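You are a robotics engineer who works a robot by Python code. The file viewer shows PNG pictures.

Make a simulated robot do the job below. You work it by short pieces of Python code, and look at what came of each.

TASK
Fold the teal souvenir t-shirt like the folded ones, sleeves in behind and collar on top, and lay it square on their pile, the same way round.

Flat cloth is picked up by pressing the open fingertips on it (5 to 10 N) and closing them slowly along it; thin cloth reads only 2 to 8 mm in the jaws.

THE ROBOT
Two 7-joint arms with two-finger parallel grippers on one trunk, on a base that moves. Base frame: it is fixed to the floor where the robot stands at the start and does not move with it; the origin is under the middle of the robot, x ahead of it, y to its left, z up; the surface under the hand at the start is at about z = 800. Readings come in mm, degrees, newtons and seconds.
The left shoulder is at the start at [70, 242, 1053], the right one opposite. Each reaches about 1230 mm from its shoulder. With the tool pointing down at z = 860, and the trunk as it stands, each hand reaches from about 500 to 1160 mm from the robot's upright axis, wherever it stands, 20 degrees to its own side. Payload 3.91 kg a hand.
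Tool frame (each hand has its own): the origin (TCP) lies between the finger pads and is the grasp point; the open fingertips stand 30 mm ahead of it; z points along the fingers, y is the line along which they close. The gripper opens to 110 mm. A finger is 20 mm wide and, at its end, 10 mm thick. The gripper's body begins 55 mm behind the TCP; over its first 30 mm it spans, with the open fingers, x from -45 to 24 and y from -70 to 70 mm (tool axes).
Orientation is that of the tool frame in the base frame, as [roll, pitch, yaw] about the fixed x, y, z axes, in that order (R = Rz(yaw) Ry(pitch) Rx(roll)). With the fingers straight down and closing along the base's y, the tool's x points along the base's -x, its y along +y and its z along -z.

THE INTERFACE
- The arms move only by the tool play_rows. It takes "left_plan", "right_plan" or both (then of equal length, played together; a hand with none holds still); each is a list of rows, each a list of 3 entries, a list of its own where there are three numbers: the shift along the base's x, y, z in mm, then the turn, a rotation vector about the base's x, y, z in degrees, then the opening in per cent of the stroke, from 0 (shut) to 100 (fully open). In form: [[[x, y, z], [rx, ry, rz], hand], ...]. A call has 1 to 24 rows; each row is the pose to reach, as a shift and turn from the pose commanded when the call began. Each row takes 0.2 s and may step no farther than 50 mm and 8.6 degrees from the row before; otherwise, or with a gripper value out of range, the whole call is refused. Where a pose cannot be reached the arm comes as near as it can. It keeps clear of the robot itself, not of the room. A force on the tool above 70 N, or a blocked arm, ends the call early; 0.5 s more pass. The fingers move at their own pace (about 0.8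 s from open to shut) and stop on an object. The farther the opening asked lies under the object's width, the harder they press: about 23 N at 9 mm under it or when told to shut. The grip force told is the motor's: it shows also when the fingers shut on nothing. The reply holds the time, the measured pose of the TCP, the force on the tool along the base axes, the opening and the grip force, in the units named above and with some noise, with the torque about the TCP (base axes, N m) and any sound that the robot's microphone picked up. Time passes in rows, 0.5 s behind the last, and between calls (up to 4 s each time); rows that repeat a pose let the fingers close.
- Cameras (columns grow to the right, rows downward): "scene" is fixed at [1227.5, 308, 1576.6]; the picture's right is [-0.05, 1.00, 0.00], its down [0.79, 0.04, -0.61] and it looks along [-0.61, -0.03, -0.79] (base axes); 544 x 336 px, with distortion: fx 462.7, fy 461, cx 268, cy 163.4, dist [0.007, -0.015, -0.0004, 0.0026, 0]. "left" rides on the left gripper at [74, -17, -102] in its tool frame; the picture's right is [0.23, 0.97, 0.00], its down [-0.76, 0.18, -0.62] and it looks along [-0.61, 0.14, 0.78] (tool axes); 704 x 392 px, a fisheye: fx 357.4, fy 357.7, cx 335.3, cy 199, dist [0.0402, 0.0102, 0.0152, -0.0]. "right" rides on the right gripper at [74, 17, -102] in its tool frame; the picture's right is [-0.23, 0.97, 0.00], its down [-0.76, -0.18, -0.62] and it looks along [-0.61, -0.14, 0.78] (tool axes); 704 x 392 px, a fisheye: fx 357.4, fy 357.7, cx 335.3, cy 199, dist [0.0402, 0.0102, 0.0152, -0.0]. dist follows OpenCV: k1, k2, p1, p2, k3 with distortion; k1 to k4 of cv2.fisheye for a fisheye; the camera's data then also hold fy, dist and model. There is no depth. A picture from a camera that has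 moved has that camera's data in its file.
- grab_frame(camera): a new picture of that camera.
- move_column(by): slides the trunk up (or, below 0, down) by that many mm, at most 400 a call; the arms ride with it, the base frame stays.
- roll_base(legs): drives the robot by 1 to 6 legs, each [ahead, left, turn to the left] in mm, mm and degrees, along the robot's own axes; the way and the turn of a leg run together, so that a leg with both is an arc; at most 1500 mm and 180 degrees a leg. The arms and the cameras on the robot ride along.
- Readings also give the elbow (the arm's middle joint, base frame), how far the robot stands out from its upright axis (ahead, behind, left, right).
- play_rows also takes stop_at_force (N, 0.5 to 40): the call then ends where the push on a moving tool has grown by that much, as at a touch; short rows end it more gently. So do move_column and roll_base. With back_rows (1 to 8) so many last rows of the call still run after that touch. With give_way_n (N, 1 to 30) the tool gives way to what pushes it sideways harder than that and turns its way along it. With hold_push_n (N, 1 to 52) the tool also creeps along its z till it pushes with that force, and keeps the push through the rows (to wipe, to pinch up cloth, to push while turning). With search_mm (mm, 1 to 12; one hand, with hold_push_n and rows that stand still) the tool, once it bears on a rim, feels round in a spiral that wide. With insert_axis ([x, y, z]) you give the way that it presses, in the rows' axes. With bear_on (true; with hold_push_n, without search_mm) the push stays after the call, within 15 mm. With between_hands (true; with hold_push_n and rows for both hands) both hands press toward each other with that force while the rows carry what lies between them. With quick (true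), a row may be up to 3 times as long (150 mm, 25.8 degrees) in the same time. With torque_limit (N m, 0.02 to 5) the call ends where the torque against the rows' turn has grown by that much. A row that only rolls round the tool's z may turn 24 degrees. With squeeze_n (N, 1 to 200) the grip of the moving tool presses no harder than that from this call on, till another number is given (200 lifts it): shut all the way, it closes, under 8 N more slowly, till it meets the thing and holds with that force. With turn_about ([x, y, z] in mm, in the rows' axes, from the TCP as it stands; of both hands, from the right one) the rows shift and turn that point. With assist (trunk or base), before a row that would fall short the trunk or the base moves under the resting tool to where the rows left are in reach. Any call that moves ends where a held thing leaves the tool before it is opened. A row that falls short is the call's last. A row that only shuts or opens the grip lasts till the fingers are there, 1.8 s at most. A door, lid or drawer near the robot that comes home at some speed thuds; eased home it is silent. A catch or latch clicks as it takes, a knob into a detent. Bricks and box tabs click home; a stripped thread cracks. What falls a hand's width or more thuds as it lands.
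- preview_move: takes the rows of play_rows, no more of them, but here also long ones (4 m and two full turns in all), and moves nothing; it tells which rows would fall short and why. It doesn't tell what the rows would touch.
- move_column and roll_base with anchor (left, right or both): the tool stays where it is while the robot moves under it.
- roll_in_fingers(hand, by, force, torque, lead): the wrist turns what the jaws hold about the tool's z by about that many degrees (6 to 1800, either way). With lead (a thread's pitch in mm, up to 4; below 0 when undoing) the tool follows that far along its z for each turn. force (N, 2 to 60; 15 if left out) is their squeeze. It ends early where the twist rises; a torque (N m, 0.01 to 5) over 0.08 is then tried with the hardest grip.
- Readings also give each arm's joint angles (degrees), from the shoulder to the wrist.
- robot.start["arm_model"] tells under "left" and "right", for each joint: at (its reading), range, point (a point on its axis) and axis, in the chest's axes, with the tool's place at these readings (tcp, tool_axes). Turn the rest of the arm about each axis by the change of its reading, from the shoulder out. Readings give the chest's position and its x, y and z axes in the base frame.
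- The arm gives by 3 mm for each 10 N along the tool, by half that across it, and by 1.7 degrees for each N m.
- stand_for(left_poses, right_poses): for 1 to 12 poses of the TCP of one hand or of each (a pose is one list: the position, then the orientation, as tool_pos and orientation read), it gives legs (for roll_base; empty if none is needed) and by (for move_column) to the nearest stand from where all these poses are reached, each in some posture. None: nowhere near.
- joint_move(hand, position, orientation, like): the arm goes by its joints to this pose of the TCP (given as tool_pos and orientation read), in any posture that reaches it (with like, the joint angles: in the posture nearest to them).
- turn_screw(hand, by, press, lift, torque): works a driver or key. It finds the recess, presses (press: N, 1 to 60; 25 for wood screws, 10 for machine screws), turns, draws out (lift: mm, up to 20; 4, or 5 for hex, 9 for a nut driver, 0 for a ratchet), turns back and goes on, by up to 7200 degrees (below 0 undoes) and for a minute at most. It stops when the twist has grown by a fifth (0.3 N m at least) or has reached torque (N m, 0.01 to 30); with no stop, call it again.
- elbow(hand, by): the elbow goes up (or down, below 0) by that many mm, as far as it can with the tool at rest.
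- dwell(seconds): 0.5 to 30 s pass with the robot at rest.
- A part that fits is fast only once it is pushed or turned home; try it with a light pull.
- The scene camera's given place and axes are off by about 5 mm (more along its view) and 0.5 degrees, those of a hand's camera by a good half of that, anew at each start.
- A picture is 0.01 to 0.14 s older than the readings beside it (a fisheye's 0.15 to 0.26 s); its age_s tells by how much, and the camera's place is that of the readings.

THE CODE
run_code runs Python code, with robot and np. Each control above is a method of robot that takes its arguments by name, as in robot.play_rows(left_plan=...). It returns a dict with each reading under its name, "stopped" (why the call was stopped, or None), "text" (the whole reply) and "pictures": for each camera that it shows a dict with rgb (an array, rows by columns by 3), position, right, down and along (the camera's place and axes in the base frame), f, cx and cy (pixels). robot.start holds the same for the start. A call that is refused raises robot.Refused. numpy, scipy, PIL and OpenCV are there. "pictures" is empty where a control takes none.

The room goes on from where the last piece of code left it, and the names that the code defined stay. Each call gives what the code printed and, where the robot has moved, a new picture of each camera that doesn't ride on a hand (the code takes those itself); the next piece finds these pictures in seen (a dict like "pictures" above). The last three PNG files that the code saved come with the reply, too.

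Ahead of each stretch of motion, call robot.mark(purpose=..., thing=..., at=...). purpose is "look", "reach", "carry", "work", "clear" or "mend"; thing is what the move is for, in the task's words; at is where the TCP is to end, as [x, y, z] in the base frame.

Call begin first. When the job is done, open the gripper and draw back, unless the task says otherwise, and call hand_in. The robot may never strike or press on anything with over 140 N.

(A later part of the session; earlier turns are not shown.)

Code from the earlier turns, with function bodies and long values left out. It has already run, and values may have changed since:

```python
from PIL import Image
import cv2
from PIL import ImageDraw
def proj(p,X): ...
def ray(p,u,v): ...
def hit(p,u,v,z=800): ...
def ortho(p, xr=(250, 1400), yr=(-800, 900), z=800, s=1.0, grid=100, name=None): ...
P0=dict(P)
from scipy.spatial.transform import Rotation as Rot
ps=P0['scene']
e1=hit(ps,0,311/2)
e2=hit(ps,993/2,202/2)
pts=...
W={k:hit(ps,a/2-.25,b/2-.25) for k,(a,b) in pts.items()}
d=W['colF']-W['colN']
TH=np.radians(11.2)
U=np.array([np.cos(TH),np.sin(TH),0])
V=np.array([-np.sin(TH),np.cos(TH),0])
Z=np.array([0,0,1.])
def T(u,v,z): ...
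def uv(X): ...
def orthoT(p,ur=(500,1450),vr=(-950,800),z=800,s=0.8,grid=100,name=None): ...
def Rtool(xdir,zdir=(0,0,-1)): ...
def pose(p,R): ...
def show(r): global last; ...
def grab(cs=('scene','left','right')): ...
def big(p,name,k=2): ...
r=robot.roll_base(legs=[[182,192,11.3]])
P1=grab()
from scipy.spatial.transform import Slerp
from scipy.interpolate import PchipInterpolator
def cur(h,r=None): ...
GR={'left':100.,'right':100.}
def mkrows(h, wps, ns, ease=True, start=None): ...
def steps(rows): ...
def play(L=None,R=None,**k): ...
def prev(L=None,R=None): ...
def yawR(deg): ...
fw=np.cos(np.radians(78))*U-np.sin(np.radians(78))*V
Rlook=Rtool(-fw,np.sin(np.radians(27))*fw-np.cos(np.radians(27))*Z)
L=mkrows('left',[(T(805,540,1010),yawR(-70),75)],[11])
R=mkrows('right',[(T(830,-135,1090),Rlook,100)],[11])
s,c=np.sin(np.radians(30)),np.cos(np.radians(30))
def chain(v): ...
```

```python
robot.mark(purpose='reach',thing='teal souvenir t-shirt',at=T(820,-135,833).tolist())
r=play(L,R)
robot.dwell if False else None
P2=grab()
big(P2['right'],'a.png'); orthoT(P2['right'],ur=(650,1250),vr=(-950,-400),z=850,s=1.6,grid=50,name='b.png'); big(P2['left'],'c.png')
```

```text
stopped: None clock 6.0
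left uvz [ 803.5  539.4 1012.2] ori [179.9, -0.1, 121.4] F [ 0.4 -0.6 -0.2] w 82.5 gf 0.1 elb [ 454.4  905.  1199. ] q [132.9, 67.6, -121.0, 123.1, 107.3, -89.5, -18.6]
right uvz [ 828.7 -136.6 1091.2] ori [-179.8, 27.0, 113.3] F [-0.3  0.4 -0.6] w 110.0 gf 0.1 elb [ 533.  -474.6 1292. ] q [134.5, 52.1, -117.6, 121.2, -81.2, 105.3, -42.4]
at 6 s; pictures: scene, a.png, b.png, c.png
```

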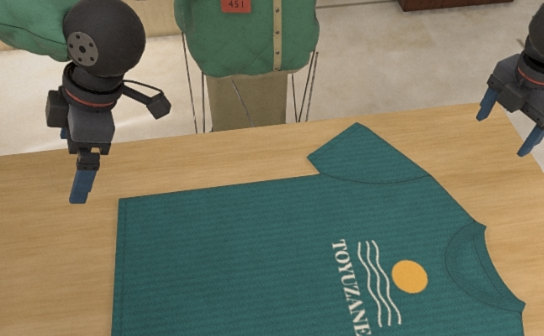

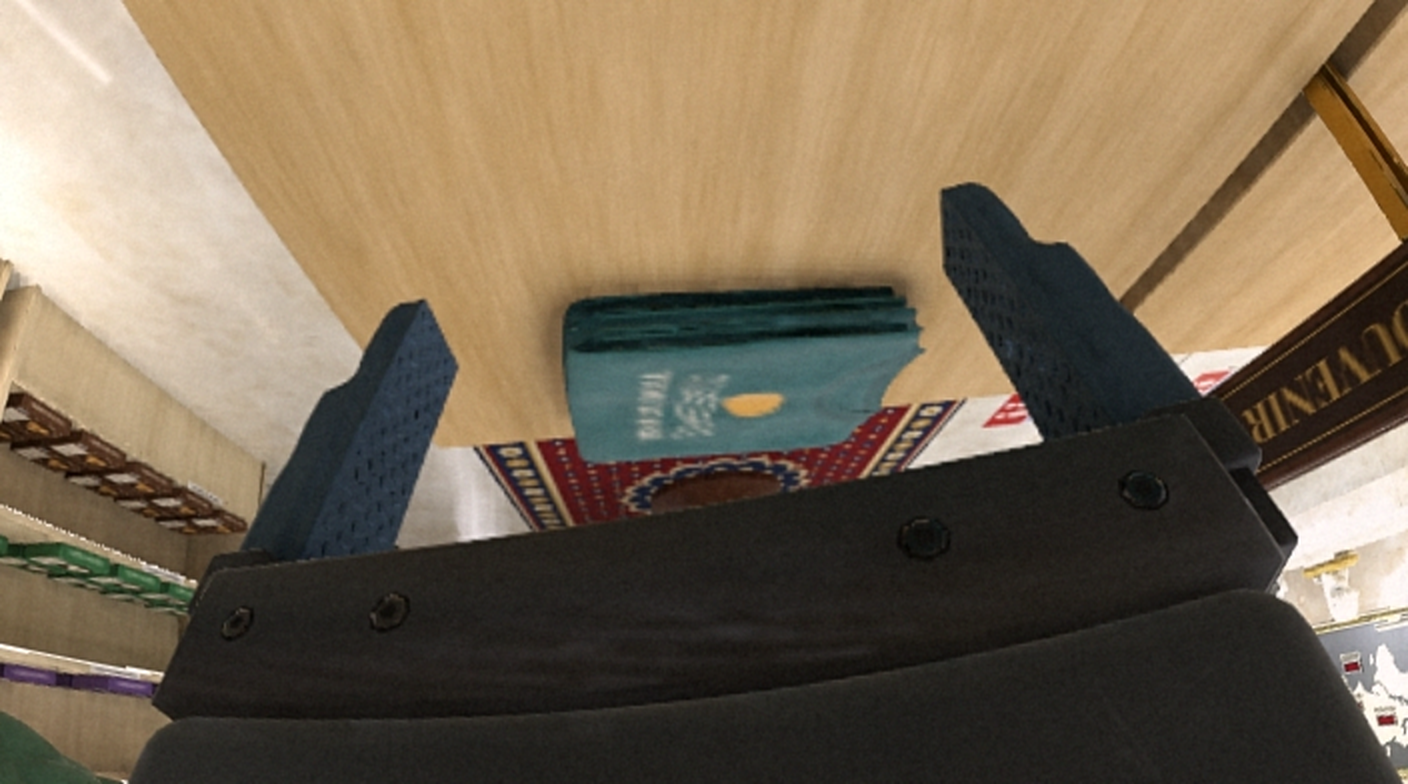

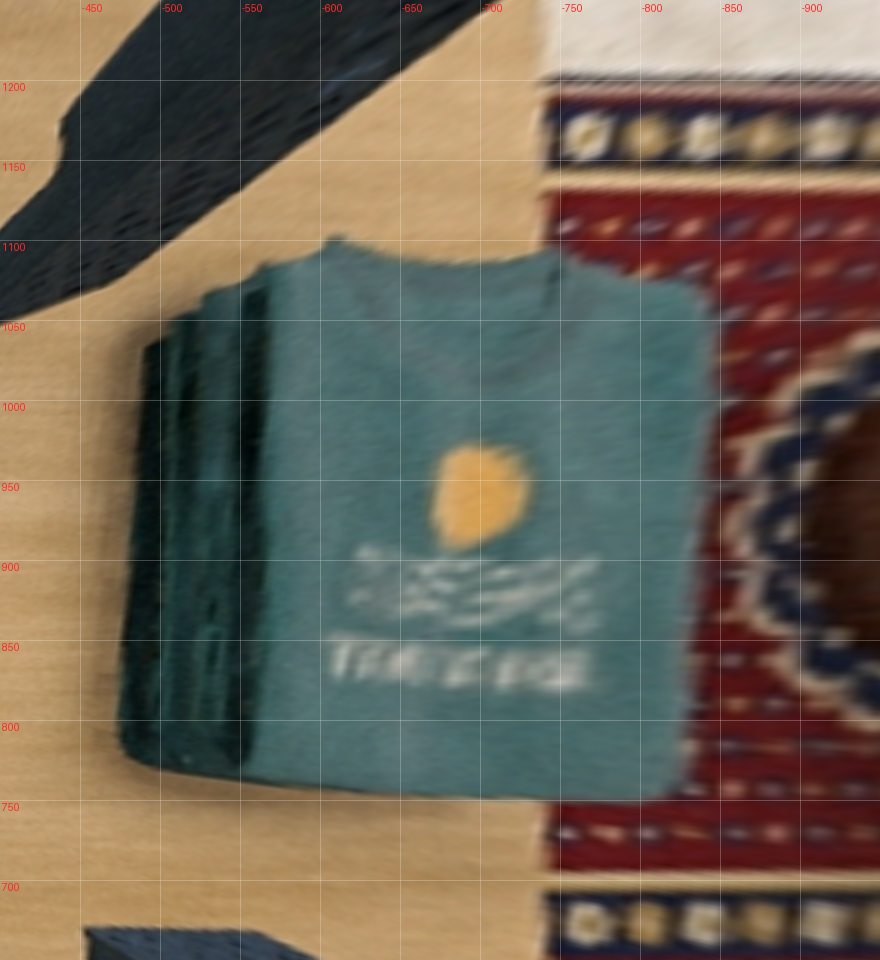

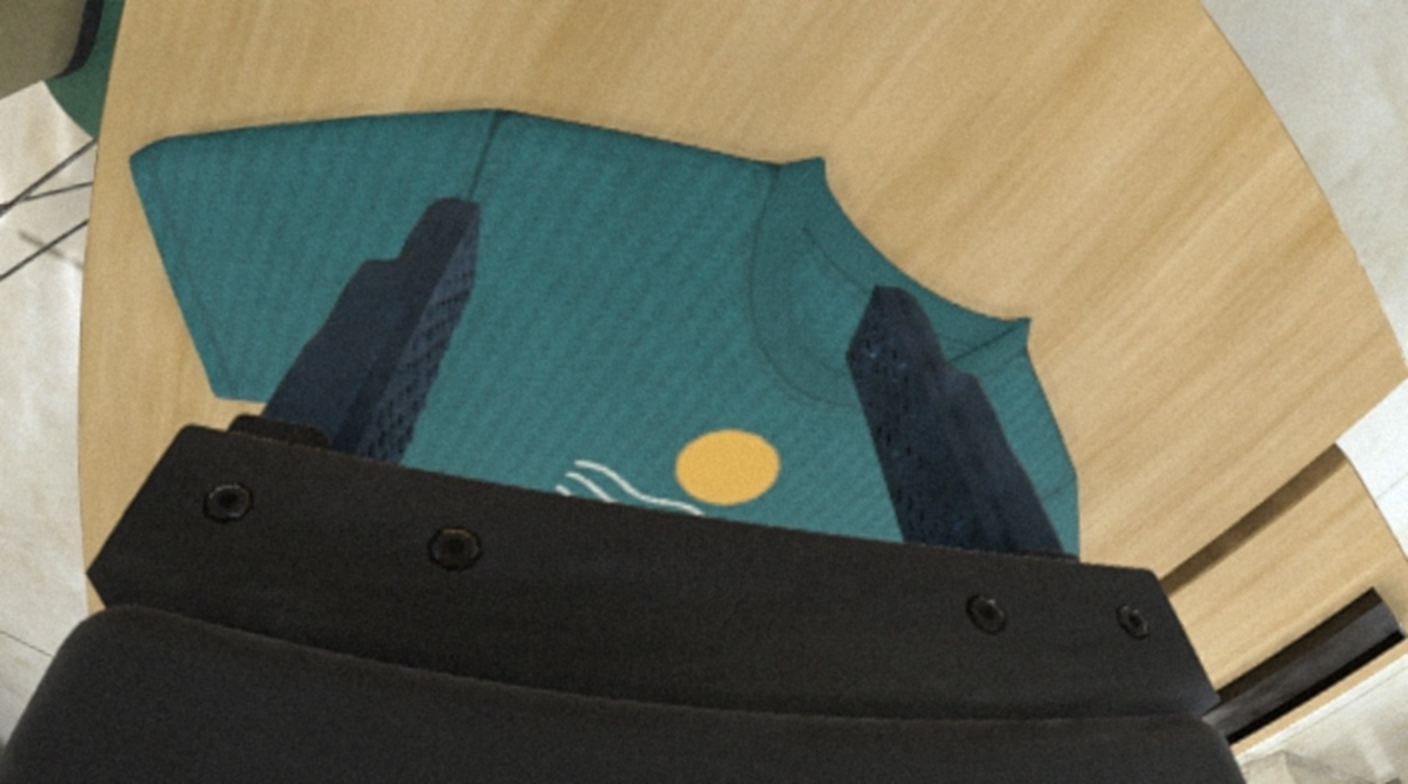

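```python
RV=Rtool(V)
robot.mark(purpose='reach',thing='teal souvenir t-shirt',at=T(820,-135,833).tolist())
L=mkrows('left',[(T(819,487,900),RV,56),(T(820,483,843),RV,56)],[5,3])
R=mkrows('right',[(T(821,-135,905),RV,56),(T(820,-135,843),RV,56)],[5,3])
prev(L,R)
r=play(L,R)
P3=grab()
big(P3['left'],'a.png'); big(P3['right'],'b.png')
```

```text
L steps (29.0, 4.0) 8
R steps (45.7, 5.9) 8
every row is in reach
stopped: None clock 8.7
left uvz [821.2 482.9 842.3] ori [-179.9, 0.1, 101.0] F [ 0.4 -0.5 -0.5] w 61.4 gf 0.1 elb [ 532.1  880.4 1156. ] q [115.0, 62.0, -121.6, 124.6, 94.2, -75.8, -31.1]
right uvz [ 820.4 -134.2  843.5] ori [179.7, 0.0, 101.0] F [ 0.2 -0.2  0. ] w 61.4 gf 0.2 elb [ 529.  -530.9 1155. ] q [114.9, 62.1, -121.2, 124.8, -86.2, 75.9, -30.8]
at 9 s; pictures: scene, a.png, b.png
```

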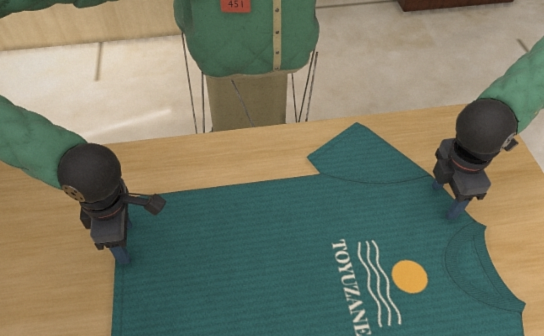

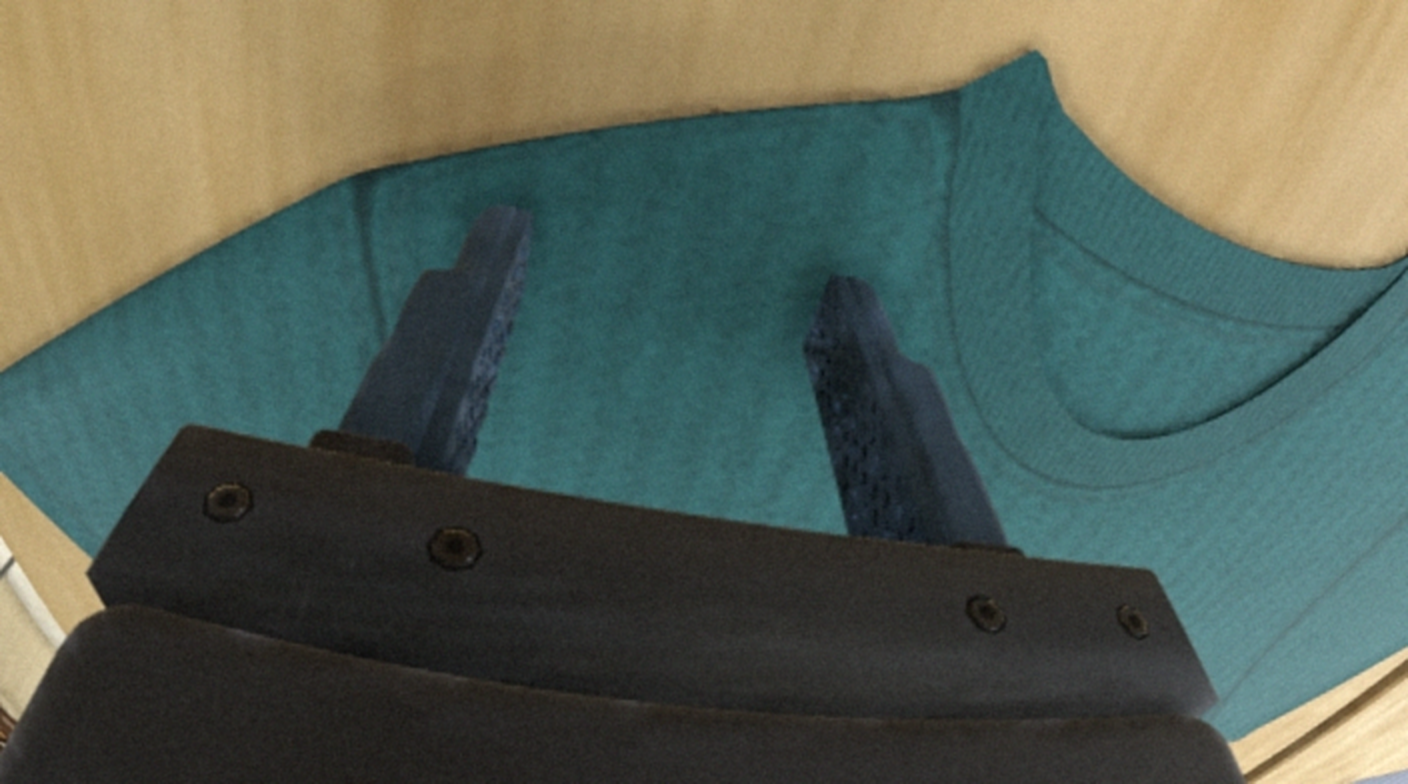

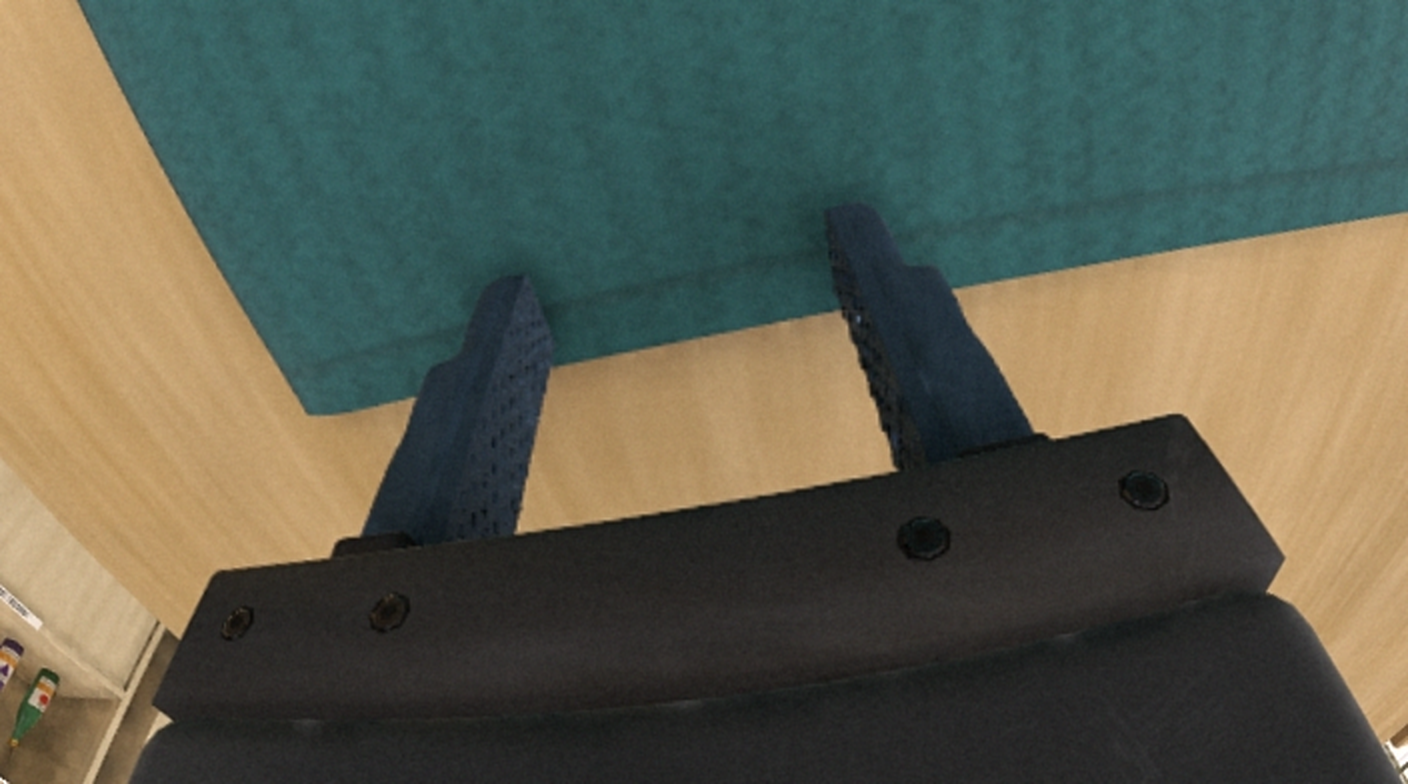

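```python
def pinchrows(g0,shift,nstill=6,nclose=11,nend=2):
    rows=[[[0,0,0],[0,0,0],g0] for i in range(nstill)]
    for i in range(1,nclose+1):
        a=i/nclose; rows.append([(np.asarray(shift)*a).round(2).tolist(),[0,0,0],round(g0*(1-a),1)])
    rows+= [rows[-1]]*nend
    return rows
robot.mark(purpose='reach',thing='teal souvenir t-shirt',at=T(845,-135,831).tolist())
rows=pinchrows(56,25*U)
r=play(rows,rows,hold_push_n=7)
print(r['text'])
P4=grab()
big(P4['left'],'a.png'); big(P4['right'],'b.png'); big(P4['scene'],'c.png')
```

```text
stopped: None clock 12.8
left uvz [845.2 482.5 832.2] ori [179.8, 0.4, 101.1] F [-0.9 -2.   4.9] w 6.5 gf 3.3 elb [ 546.9  872.4 1151. ] q [112.9, 60.5, -120.7, 121.4, 93.9, -74.7, -32.5]
right uvz [ 845.  -134.7  832.8] ori [179.7, -0.1, 101.1] F [-2.4  0.5  7.3] w 6.5 gf 2.7 elb [ 545.  -521.8 1151. ] q [112.8, 60.4, -120.5, 121.4, -86.4, 75.0, -32.5]
clock: 12.8
left_tool_pos: [735.4, 637.5, 832.2]
left_orientation: [179.8, 0.4, 101.1]
left_contact_force: [-0.5, -2.1, 4.9]
left_mean force: [-1.71, -1.63, 7.31]
left_torque: [-0.04, 0.03, 0.0]
left_gripper_width: 6.5
left_grasp_force: 3.3
left_joint angles: [112.9, 60.5, -120.7, 121.4, 93.9, -74.7, -32.5]
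left_elbow: [367.0, 962.0, 1151.0]
right_tool_pos: [855.1, 32.0, 832.8]
right_orientation: [179.7, -0.1, 101.1]
right_contact_force: [-2.4, 0.0, 7.3]
right_mean force: [-1.94, 0.09, 6.54]
right_torque: [0.01, 0.08, 0.01]
right_gripper_width: 6.5
right_grasp_force: 2.7
right_joint angles: [112.8, 60.4, -120.5, 121.4, -86.4, 75.0, -32.5]
right_elbow: [636.0, -406.0, 1151.0]
left joints allow a turn about the tool's z of: [140.0, -200.0]
right joints allow a turn about the tool's z of: [200.0, -140.0]
trunk travel left (down, up): [-498.0, 442.0]
robot x, y, heading: [162.1, 210.4, 10.9]
stands out: [710.0, 270.0, 790.0, 790.0]
chest position: [166.2, 211.8, 1053.4]
chest axes: [[0.9814, 0.192, -0.0068], [-0.192, 0.9814, 0.0001], [0.0066, 0.0012, 1.0]]
at 13 s; pictures: scene, a.png, b.png, c.png
```

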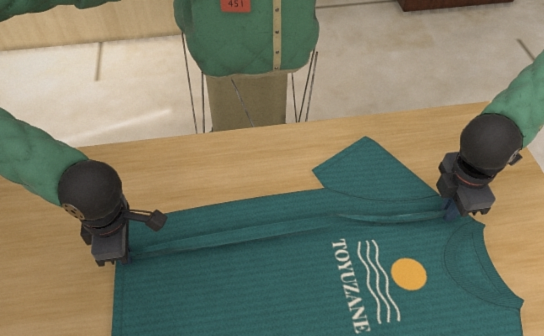

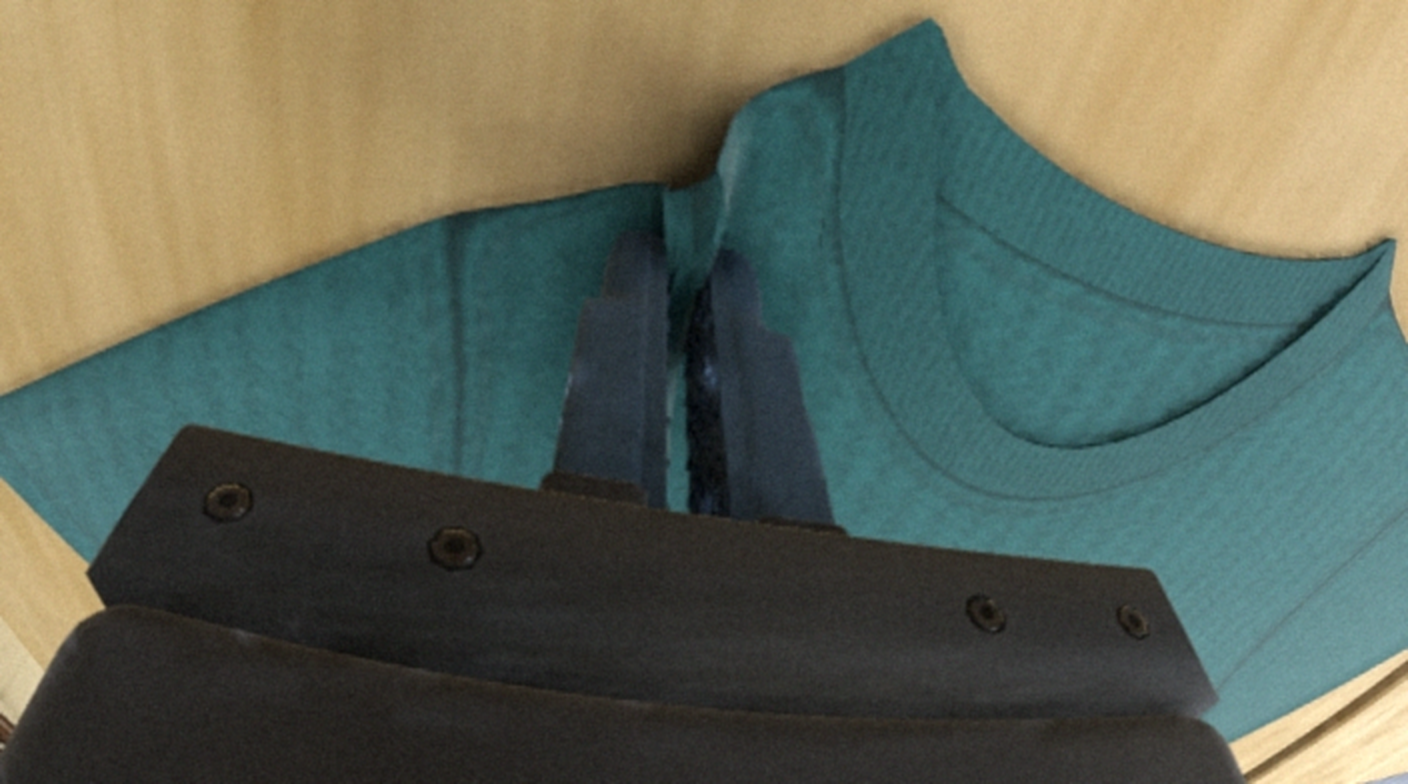

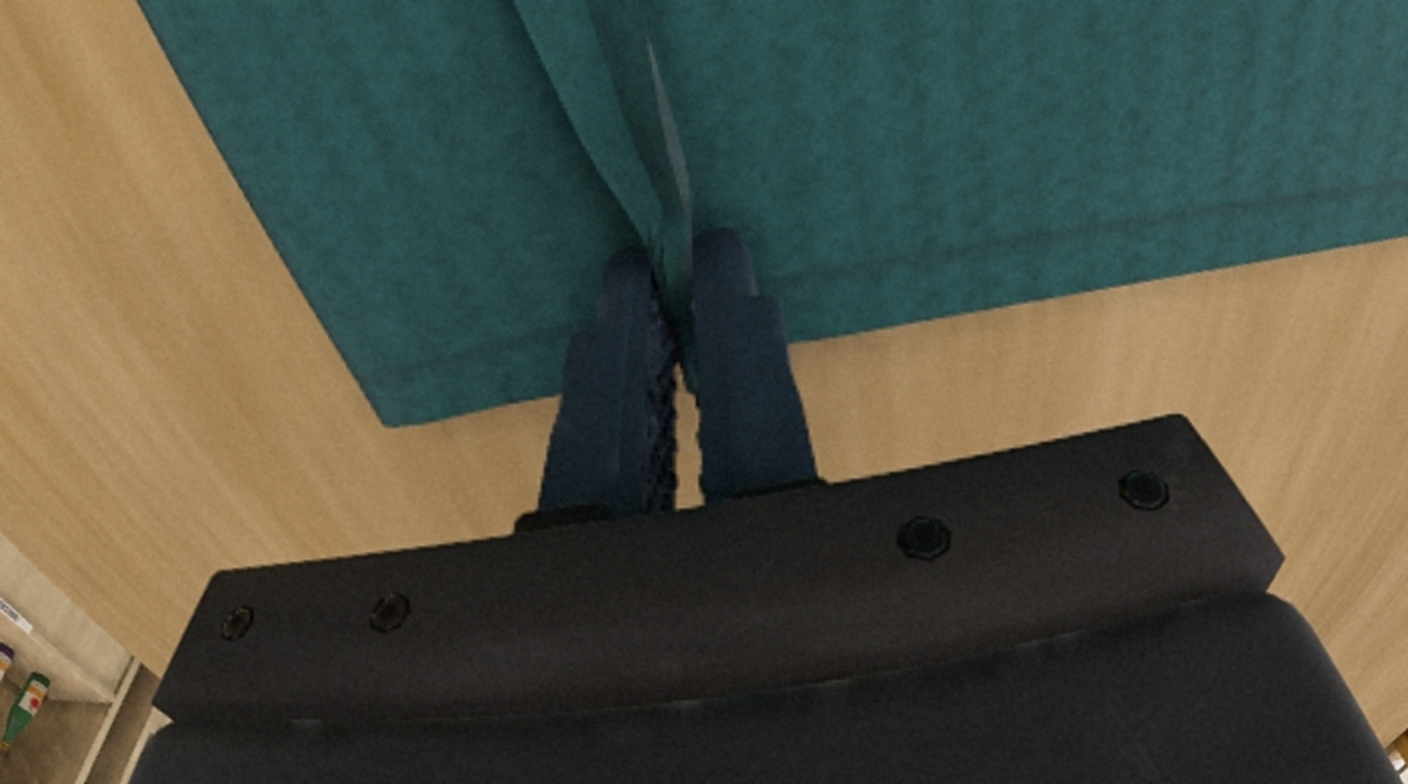

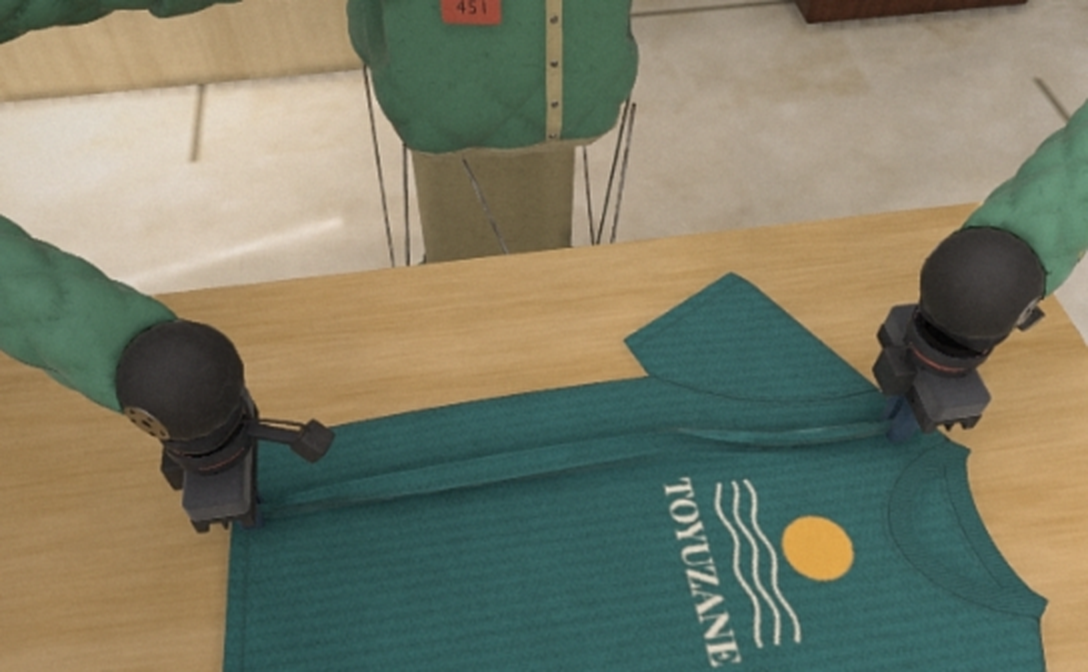

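```python
r=robot.grab_frame(camera='scene'); print(r['text'][:900])
def line(h,wps,n,ramp=2,start=None):
    # constant-speed polyline/pchip through wps with eased ends; wps: (pos,R,grip), n rows
    p0,R0=start or cur(h)
    Ps=np.array([p0]+[w[0] for w in wps]); Rs=Rot.concatenate([R0]+[w[1] for w in wps]); Gs=[GR[h]]+[w[2] for w in wps]
    d=np.maximum(np.linalg.norm(np.diff(Ps,axis=0),axis=1),np.degrees((Rs[1:]*Rs[:-1].inv()).magnitude())*5)+1e-3
    t=np.concatenate([[0],np.cumsum(d)]); t/=t[-1]
    w=np.array([min(1,(i+1)/(ramp+1),(n-i)/(ramp+1)) for i in range(n)]); tt=np.clip(np.cumsum(w)/w.sum(),0,1)
    pp=PchipInterpolator(t,Ps)(tt); RR=Slerp(t,Rs)(tt); gg=np.interp(tt,t,Gs)
    return [[(pp[i]-p0).round(2).tolist(),np.degrees((RR[i]*R0.inv()).as_rotvec()).round(2).tolist(),float(round(gg[i],1))] for i in range(n)]
robot.mark(purpose='work',thing='teal souvenir t-shirt',at=T(1092,-138,1088).tolist())
L=line('left',[(T(865,484,865),RV,0),(T(1092,486,1088),RV,0)],14)
R=line('right',[(T(865,-136,865),RV,0),(T(1092,-138,1088),RV,0)],14)
prev(L,R)
r=play(L,R)
P5=grab()
big(P5['left'],'a.png'); big(P5['right'],'b.png'); big(P5['scene'],'c.png')
```

```text
taken
L steps (30.7, 0.2) 14
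R steps (30.6, 0.2) 14
every row is in reach
stopped: None clock 16.8
left uvz [1092.6  485.6 1085.3] ori [-179.7, -0.1, 101.1] F [ 0.2 -1.4 -0.7] w 6.2 gf 2.7 elb [ 651.8  743.6 1252. ] q [119.2, 40.7, -111.8, 79.5, 111.4, -92.1, -55.0]
right uvz [1091.9 -138.9 1084.1] ori [180.0, 0.2, 101.1] F [-0.1  1.1 -0.5] w 6.2 gf 3.1 elb [ 649.7 -394.7 1251. ] q [119.1, 40.8, -111.6, 79.6, -69.0, 92.0, -55.0]
at 17 s; pictures: scene, a.png, b.png, c.png
```

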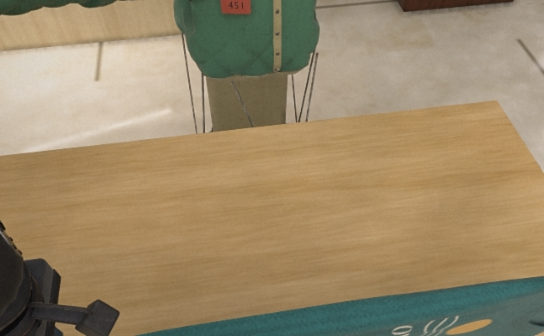

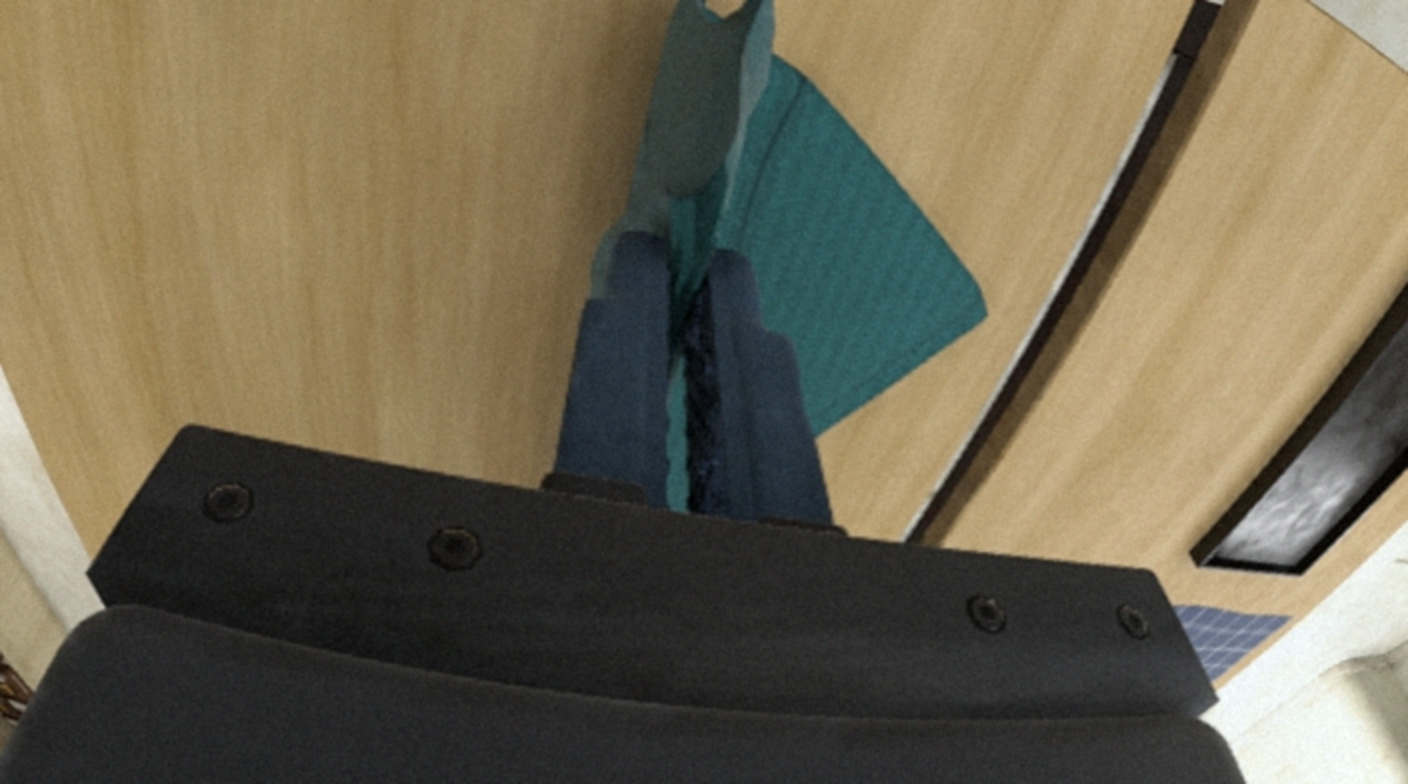

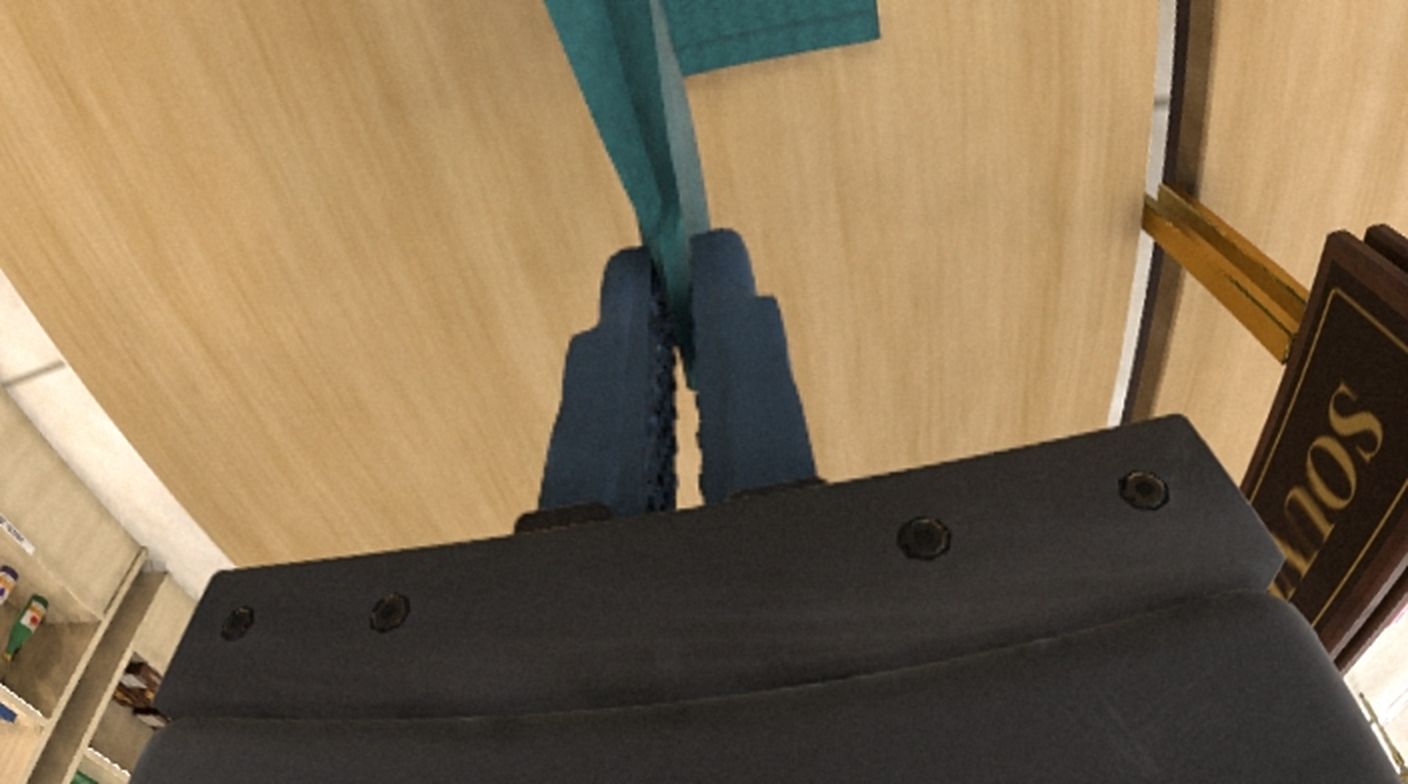

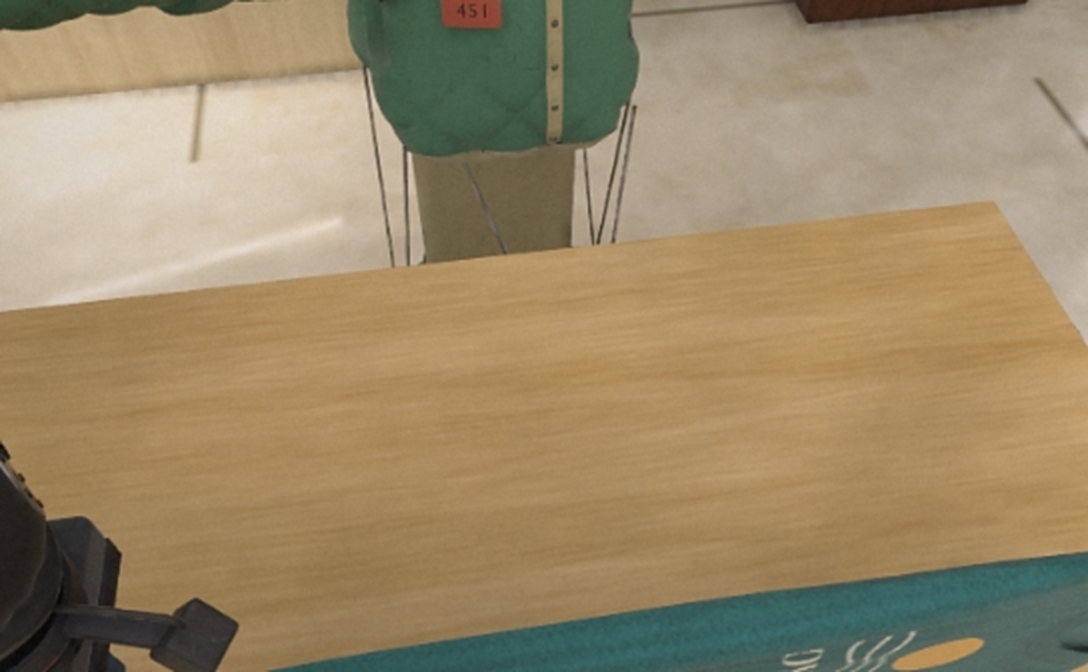

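```python
def tiltR(deg,xdir=V,ax=U): a=np.radians(deg); return Rtool(xdir,np.sin(a)*ax-np.cos(a)*Z)
RT=tiltR(35)
robot.mark(purpose='work',thing='teal souvenir t-shirt',at=T(760,-138,842).tolist())
L=line('left',[(T(940,486,960),tiltR(17),0),(T(805,486,854),tiltR(33),0),(T(760,486,842),RT,0)],18)
R=line('right',[(T(940,-138,960),tiltR(17),0),(T(805,-138,854),tiltR(33),0),(T(760,-138,842),RT,0)],18)
prev(L,R)
r=play(L,R)
P6=grab()
big(P6['left'],'a.png'); big(P6['right'],'b.png'); big(P6['scene'],'c.png')
```

```text
L steps (26.9, 2.4) 18
R steps (26.8, 2.4) 18
left hand would fall short: row 18 (row 18: joint 4 at its end (1 is at the shoulder); short by 3.0 mm and 0.0 degrees; the last pose is in reach with the trunk moved by 50.0 mm; with assist the robot looks for a place from which the rows are in reach)
stopped: None clock 21.4
left uvz [763.  487.1 842.1] ori [145.0, 0.1, 101.2] F [ 0.6 -1.8 -0.4] w 4.7 gf 22.9 elb [ 438.9  929.5 1104. ] q [112.9, 74.4, -123.5, 144.4, 48.8, -68.5, -10.5]
right uvz [ 761.6 -137.5  842.4] ori [145.4, 0.1, 101.3] F [ 1.2  1.4 -0.1] w 6.2 gf 2.8 elb [ 435.7 -579.7 1102. ] q [112.0, 74.4, -122.4, 144.3, -130.7, 68.8, -11.3]
at 21 s; pictures: scene, a.png, b.png, c.png
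```

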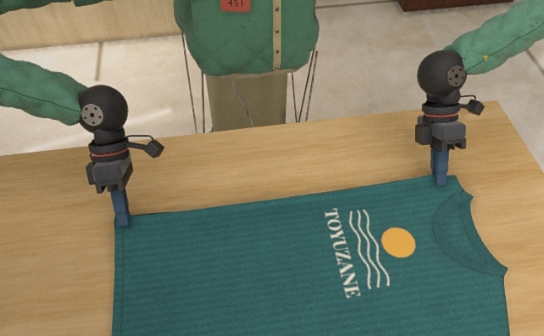

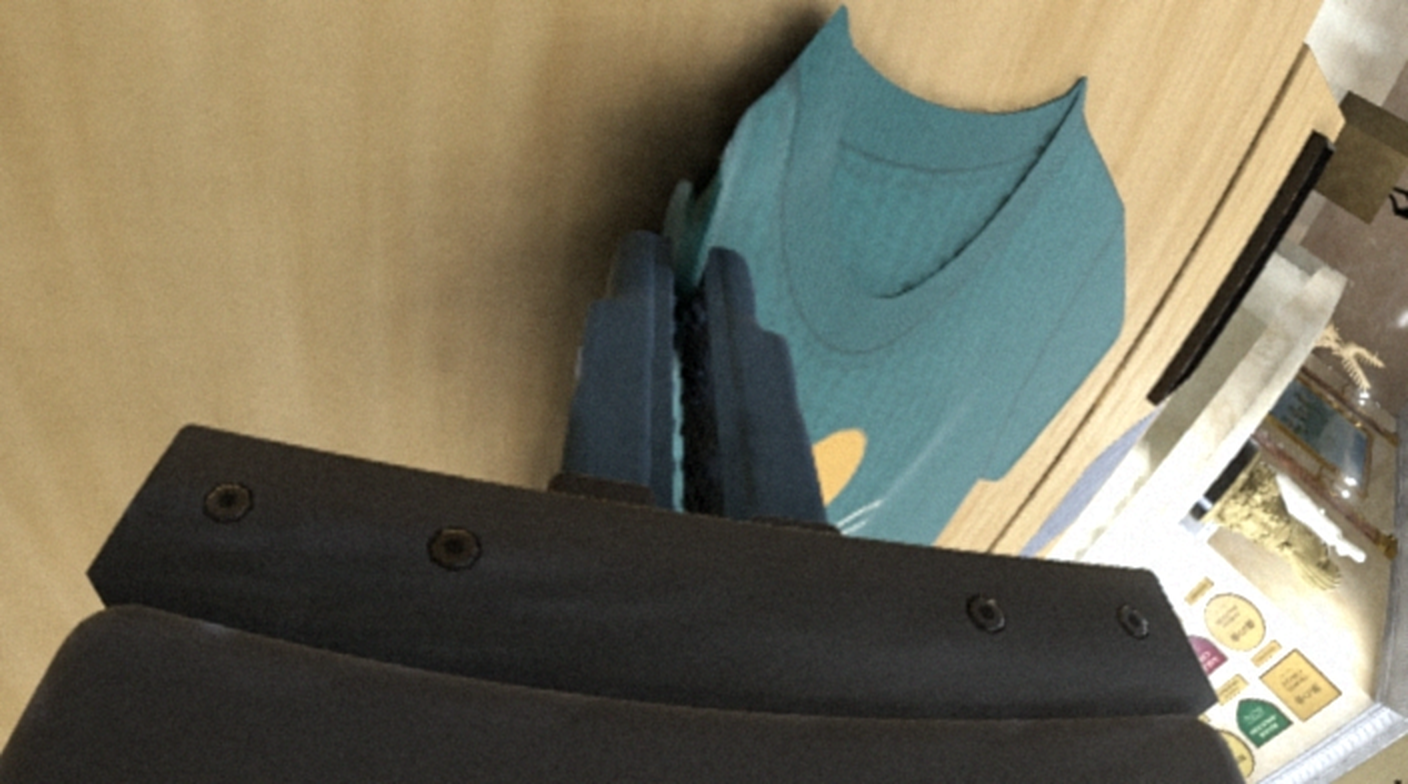

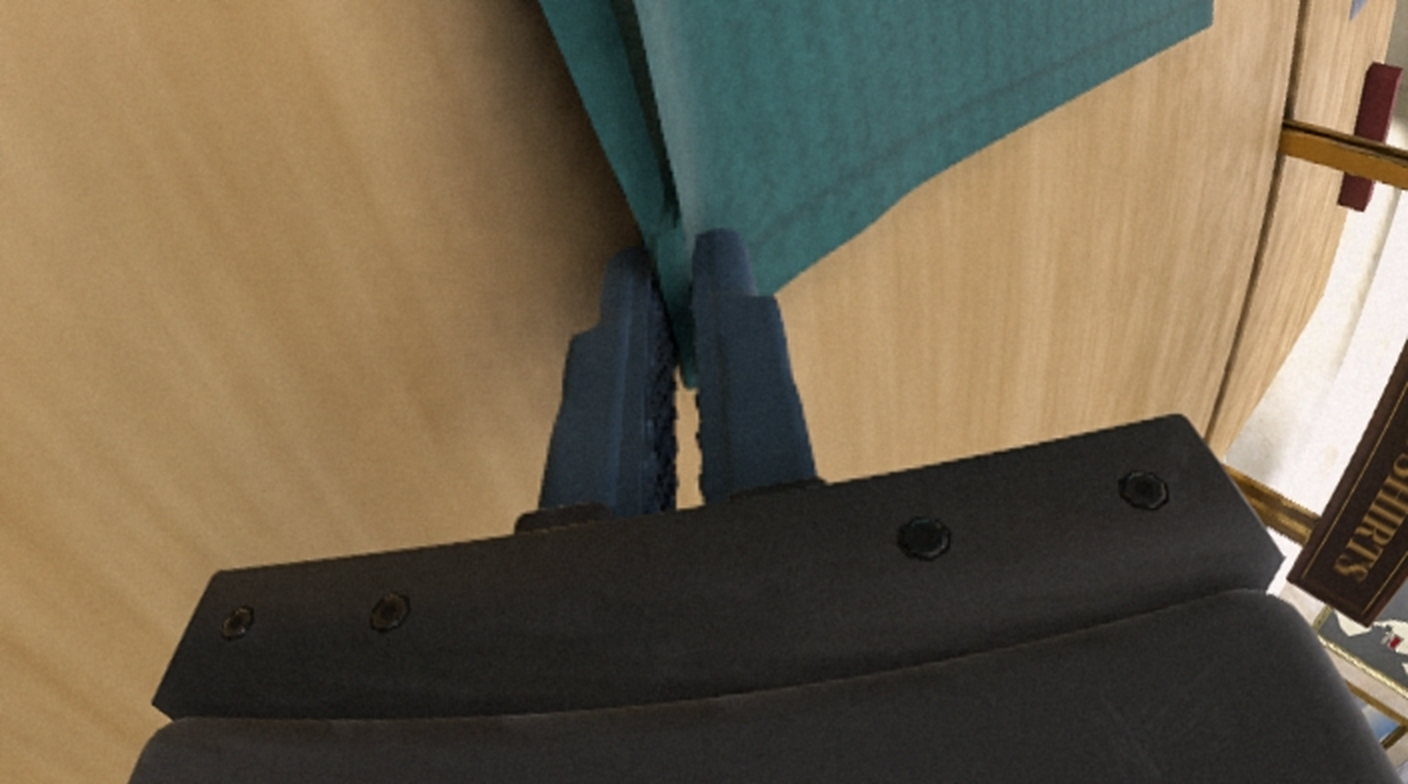

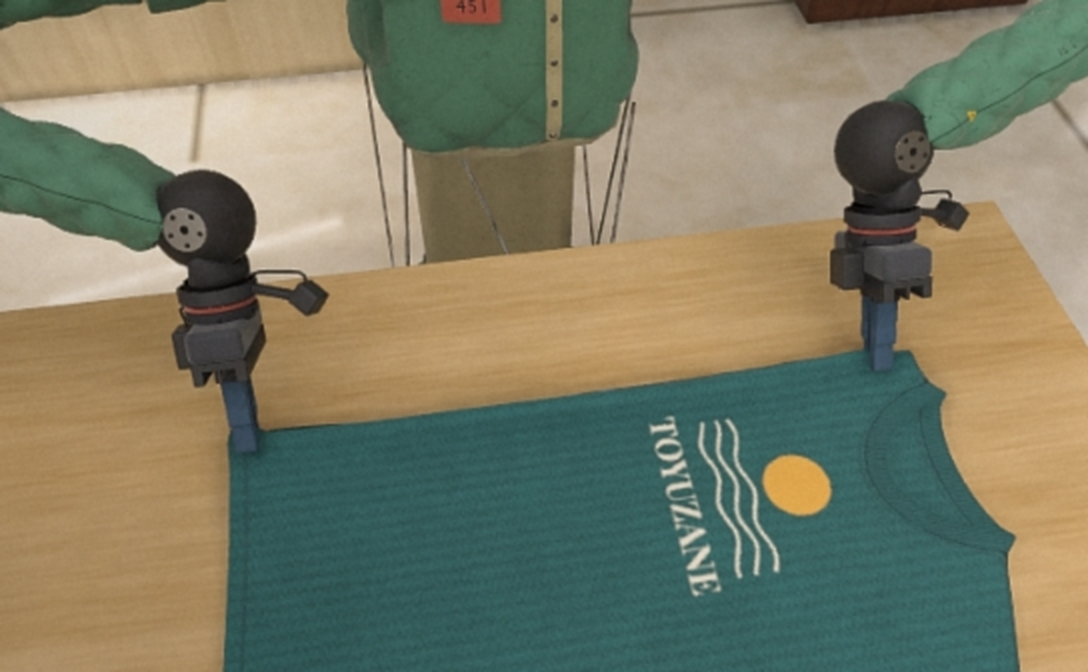

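```python
robot.mark(purpose='clear',thing='teal souvenir t-shirt',at=T(800,-138,960).tolist())
def rel(h,v):
    p0,R0=cur(h)
    return mkrows(h,[(p0+0*U,R0,20),(T(750,v,850),tiltR(30),24),(T(734,v,868),tiltR(21),30),(T(745,v,915),tiltR(8),45),(T(830,v,975),RV,56)],[3,2,2,3,4])
L=rel('left',487); R=rel('right',-137)
prev(L,R)
r=play(L,R)
P7=grab()
orthoT(P7['scene'],ur=(650,1150),vr=(-300,700),z=803,s=1.3,grid=50,name='a.png')
orthoT(P7['left'],ur=(650,1350),vr=(100,700),z=803,s=1.3,grid=50,name='b.png')
big(P7['right'],'c.png')
```

```text
L steps (33.2, 4.5) 14
R steps (33.2, 4.5) 14
every row is in reach
stopped: None clock 25.7
left uvz [831.3 486.5 974.1] ori [-179.8, -0.3, 101.3] F [ 0.6 -0.4 -0.3] w 61.4 gf 0.0 elb [ 514.5  878.9 1196. ] q [123.3, 62.0, -115.5, 121.9, 104.7, -86.0, -33.8]
right uvz [ 829.5 -136.6  974.1] ori [179.7, 0.2, 101.0] F [ 0.1 -0.2  0. ] w 61.1 gf 0.0 elb [ 510.9 -529.3 1196. ] q [123.3, 62.1, -115.4, 122.2, -75.7, 85.6, -33.7]
at 26 s; pictures: scene, a.png, b.png, c.png
```

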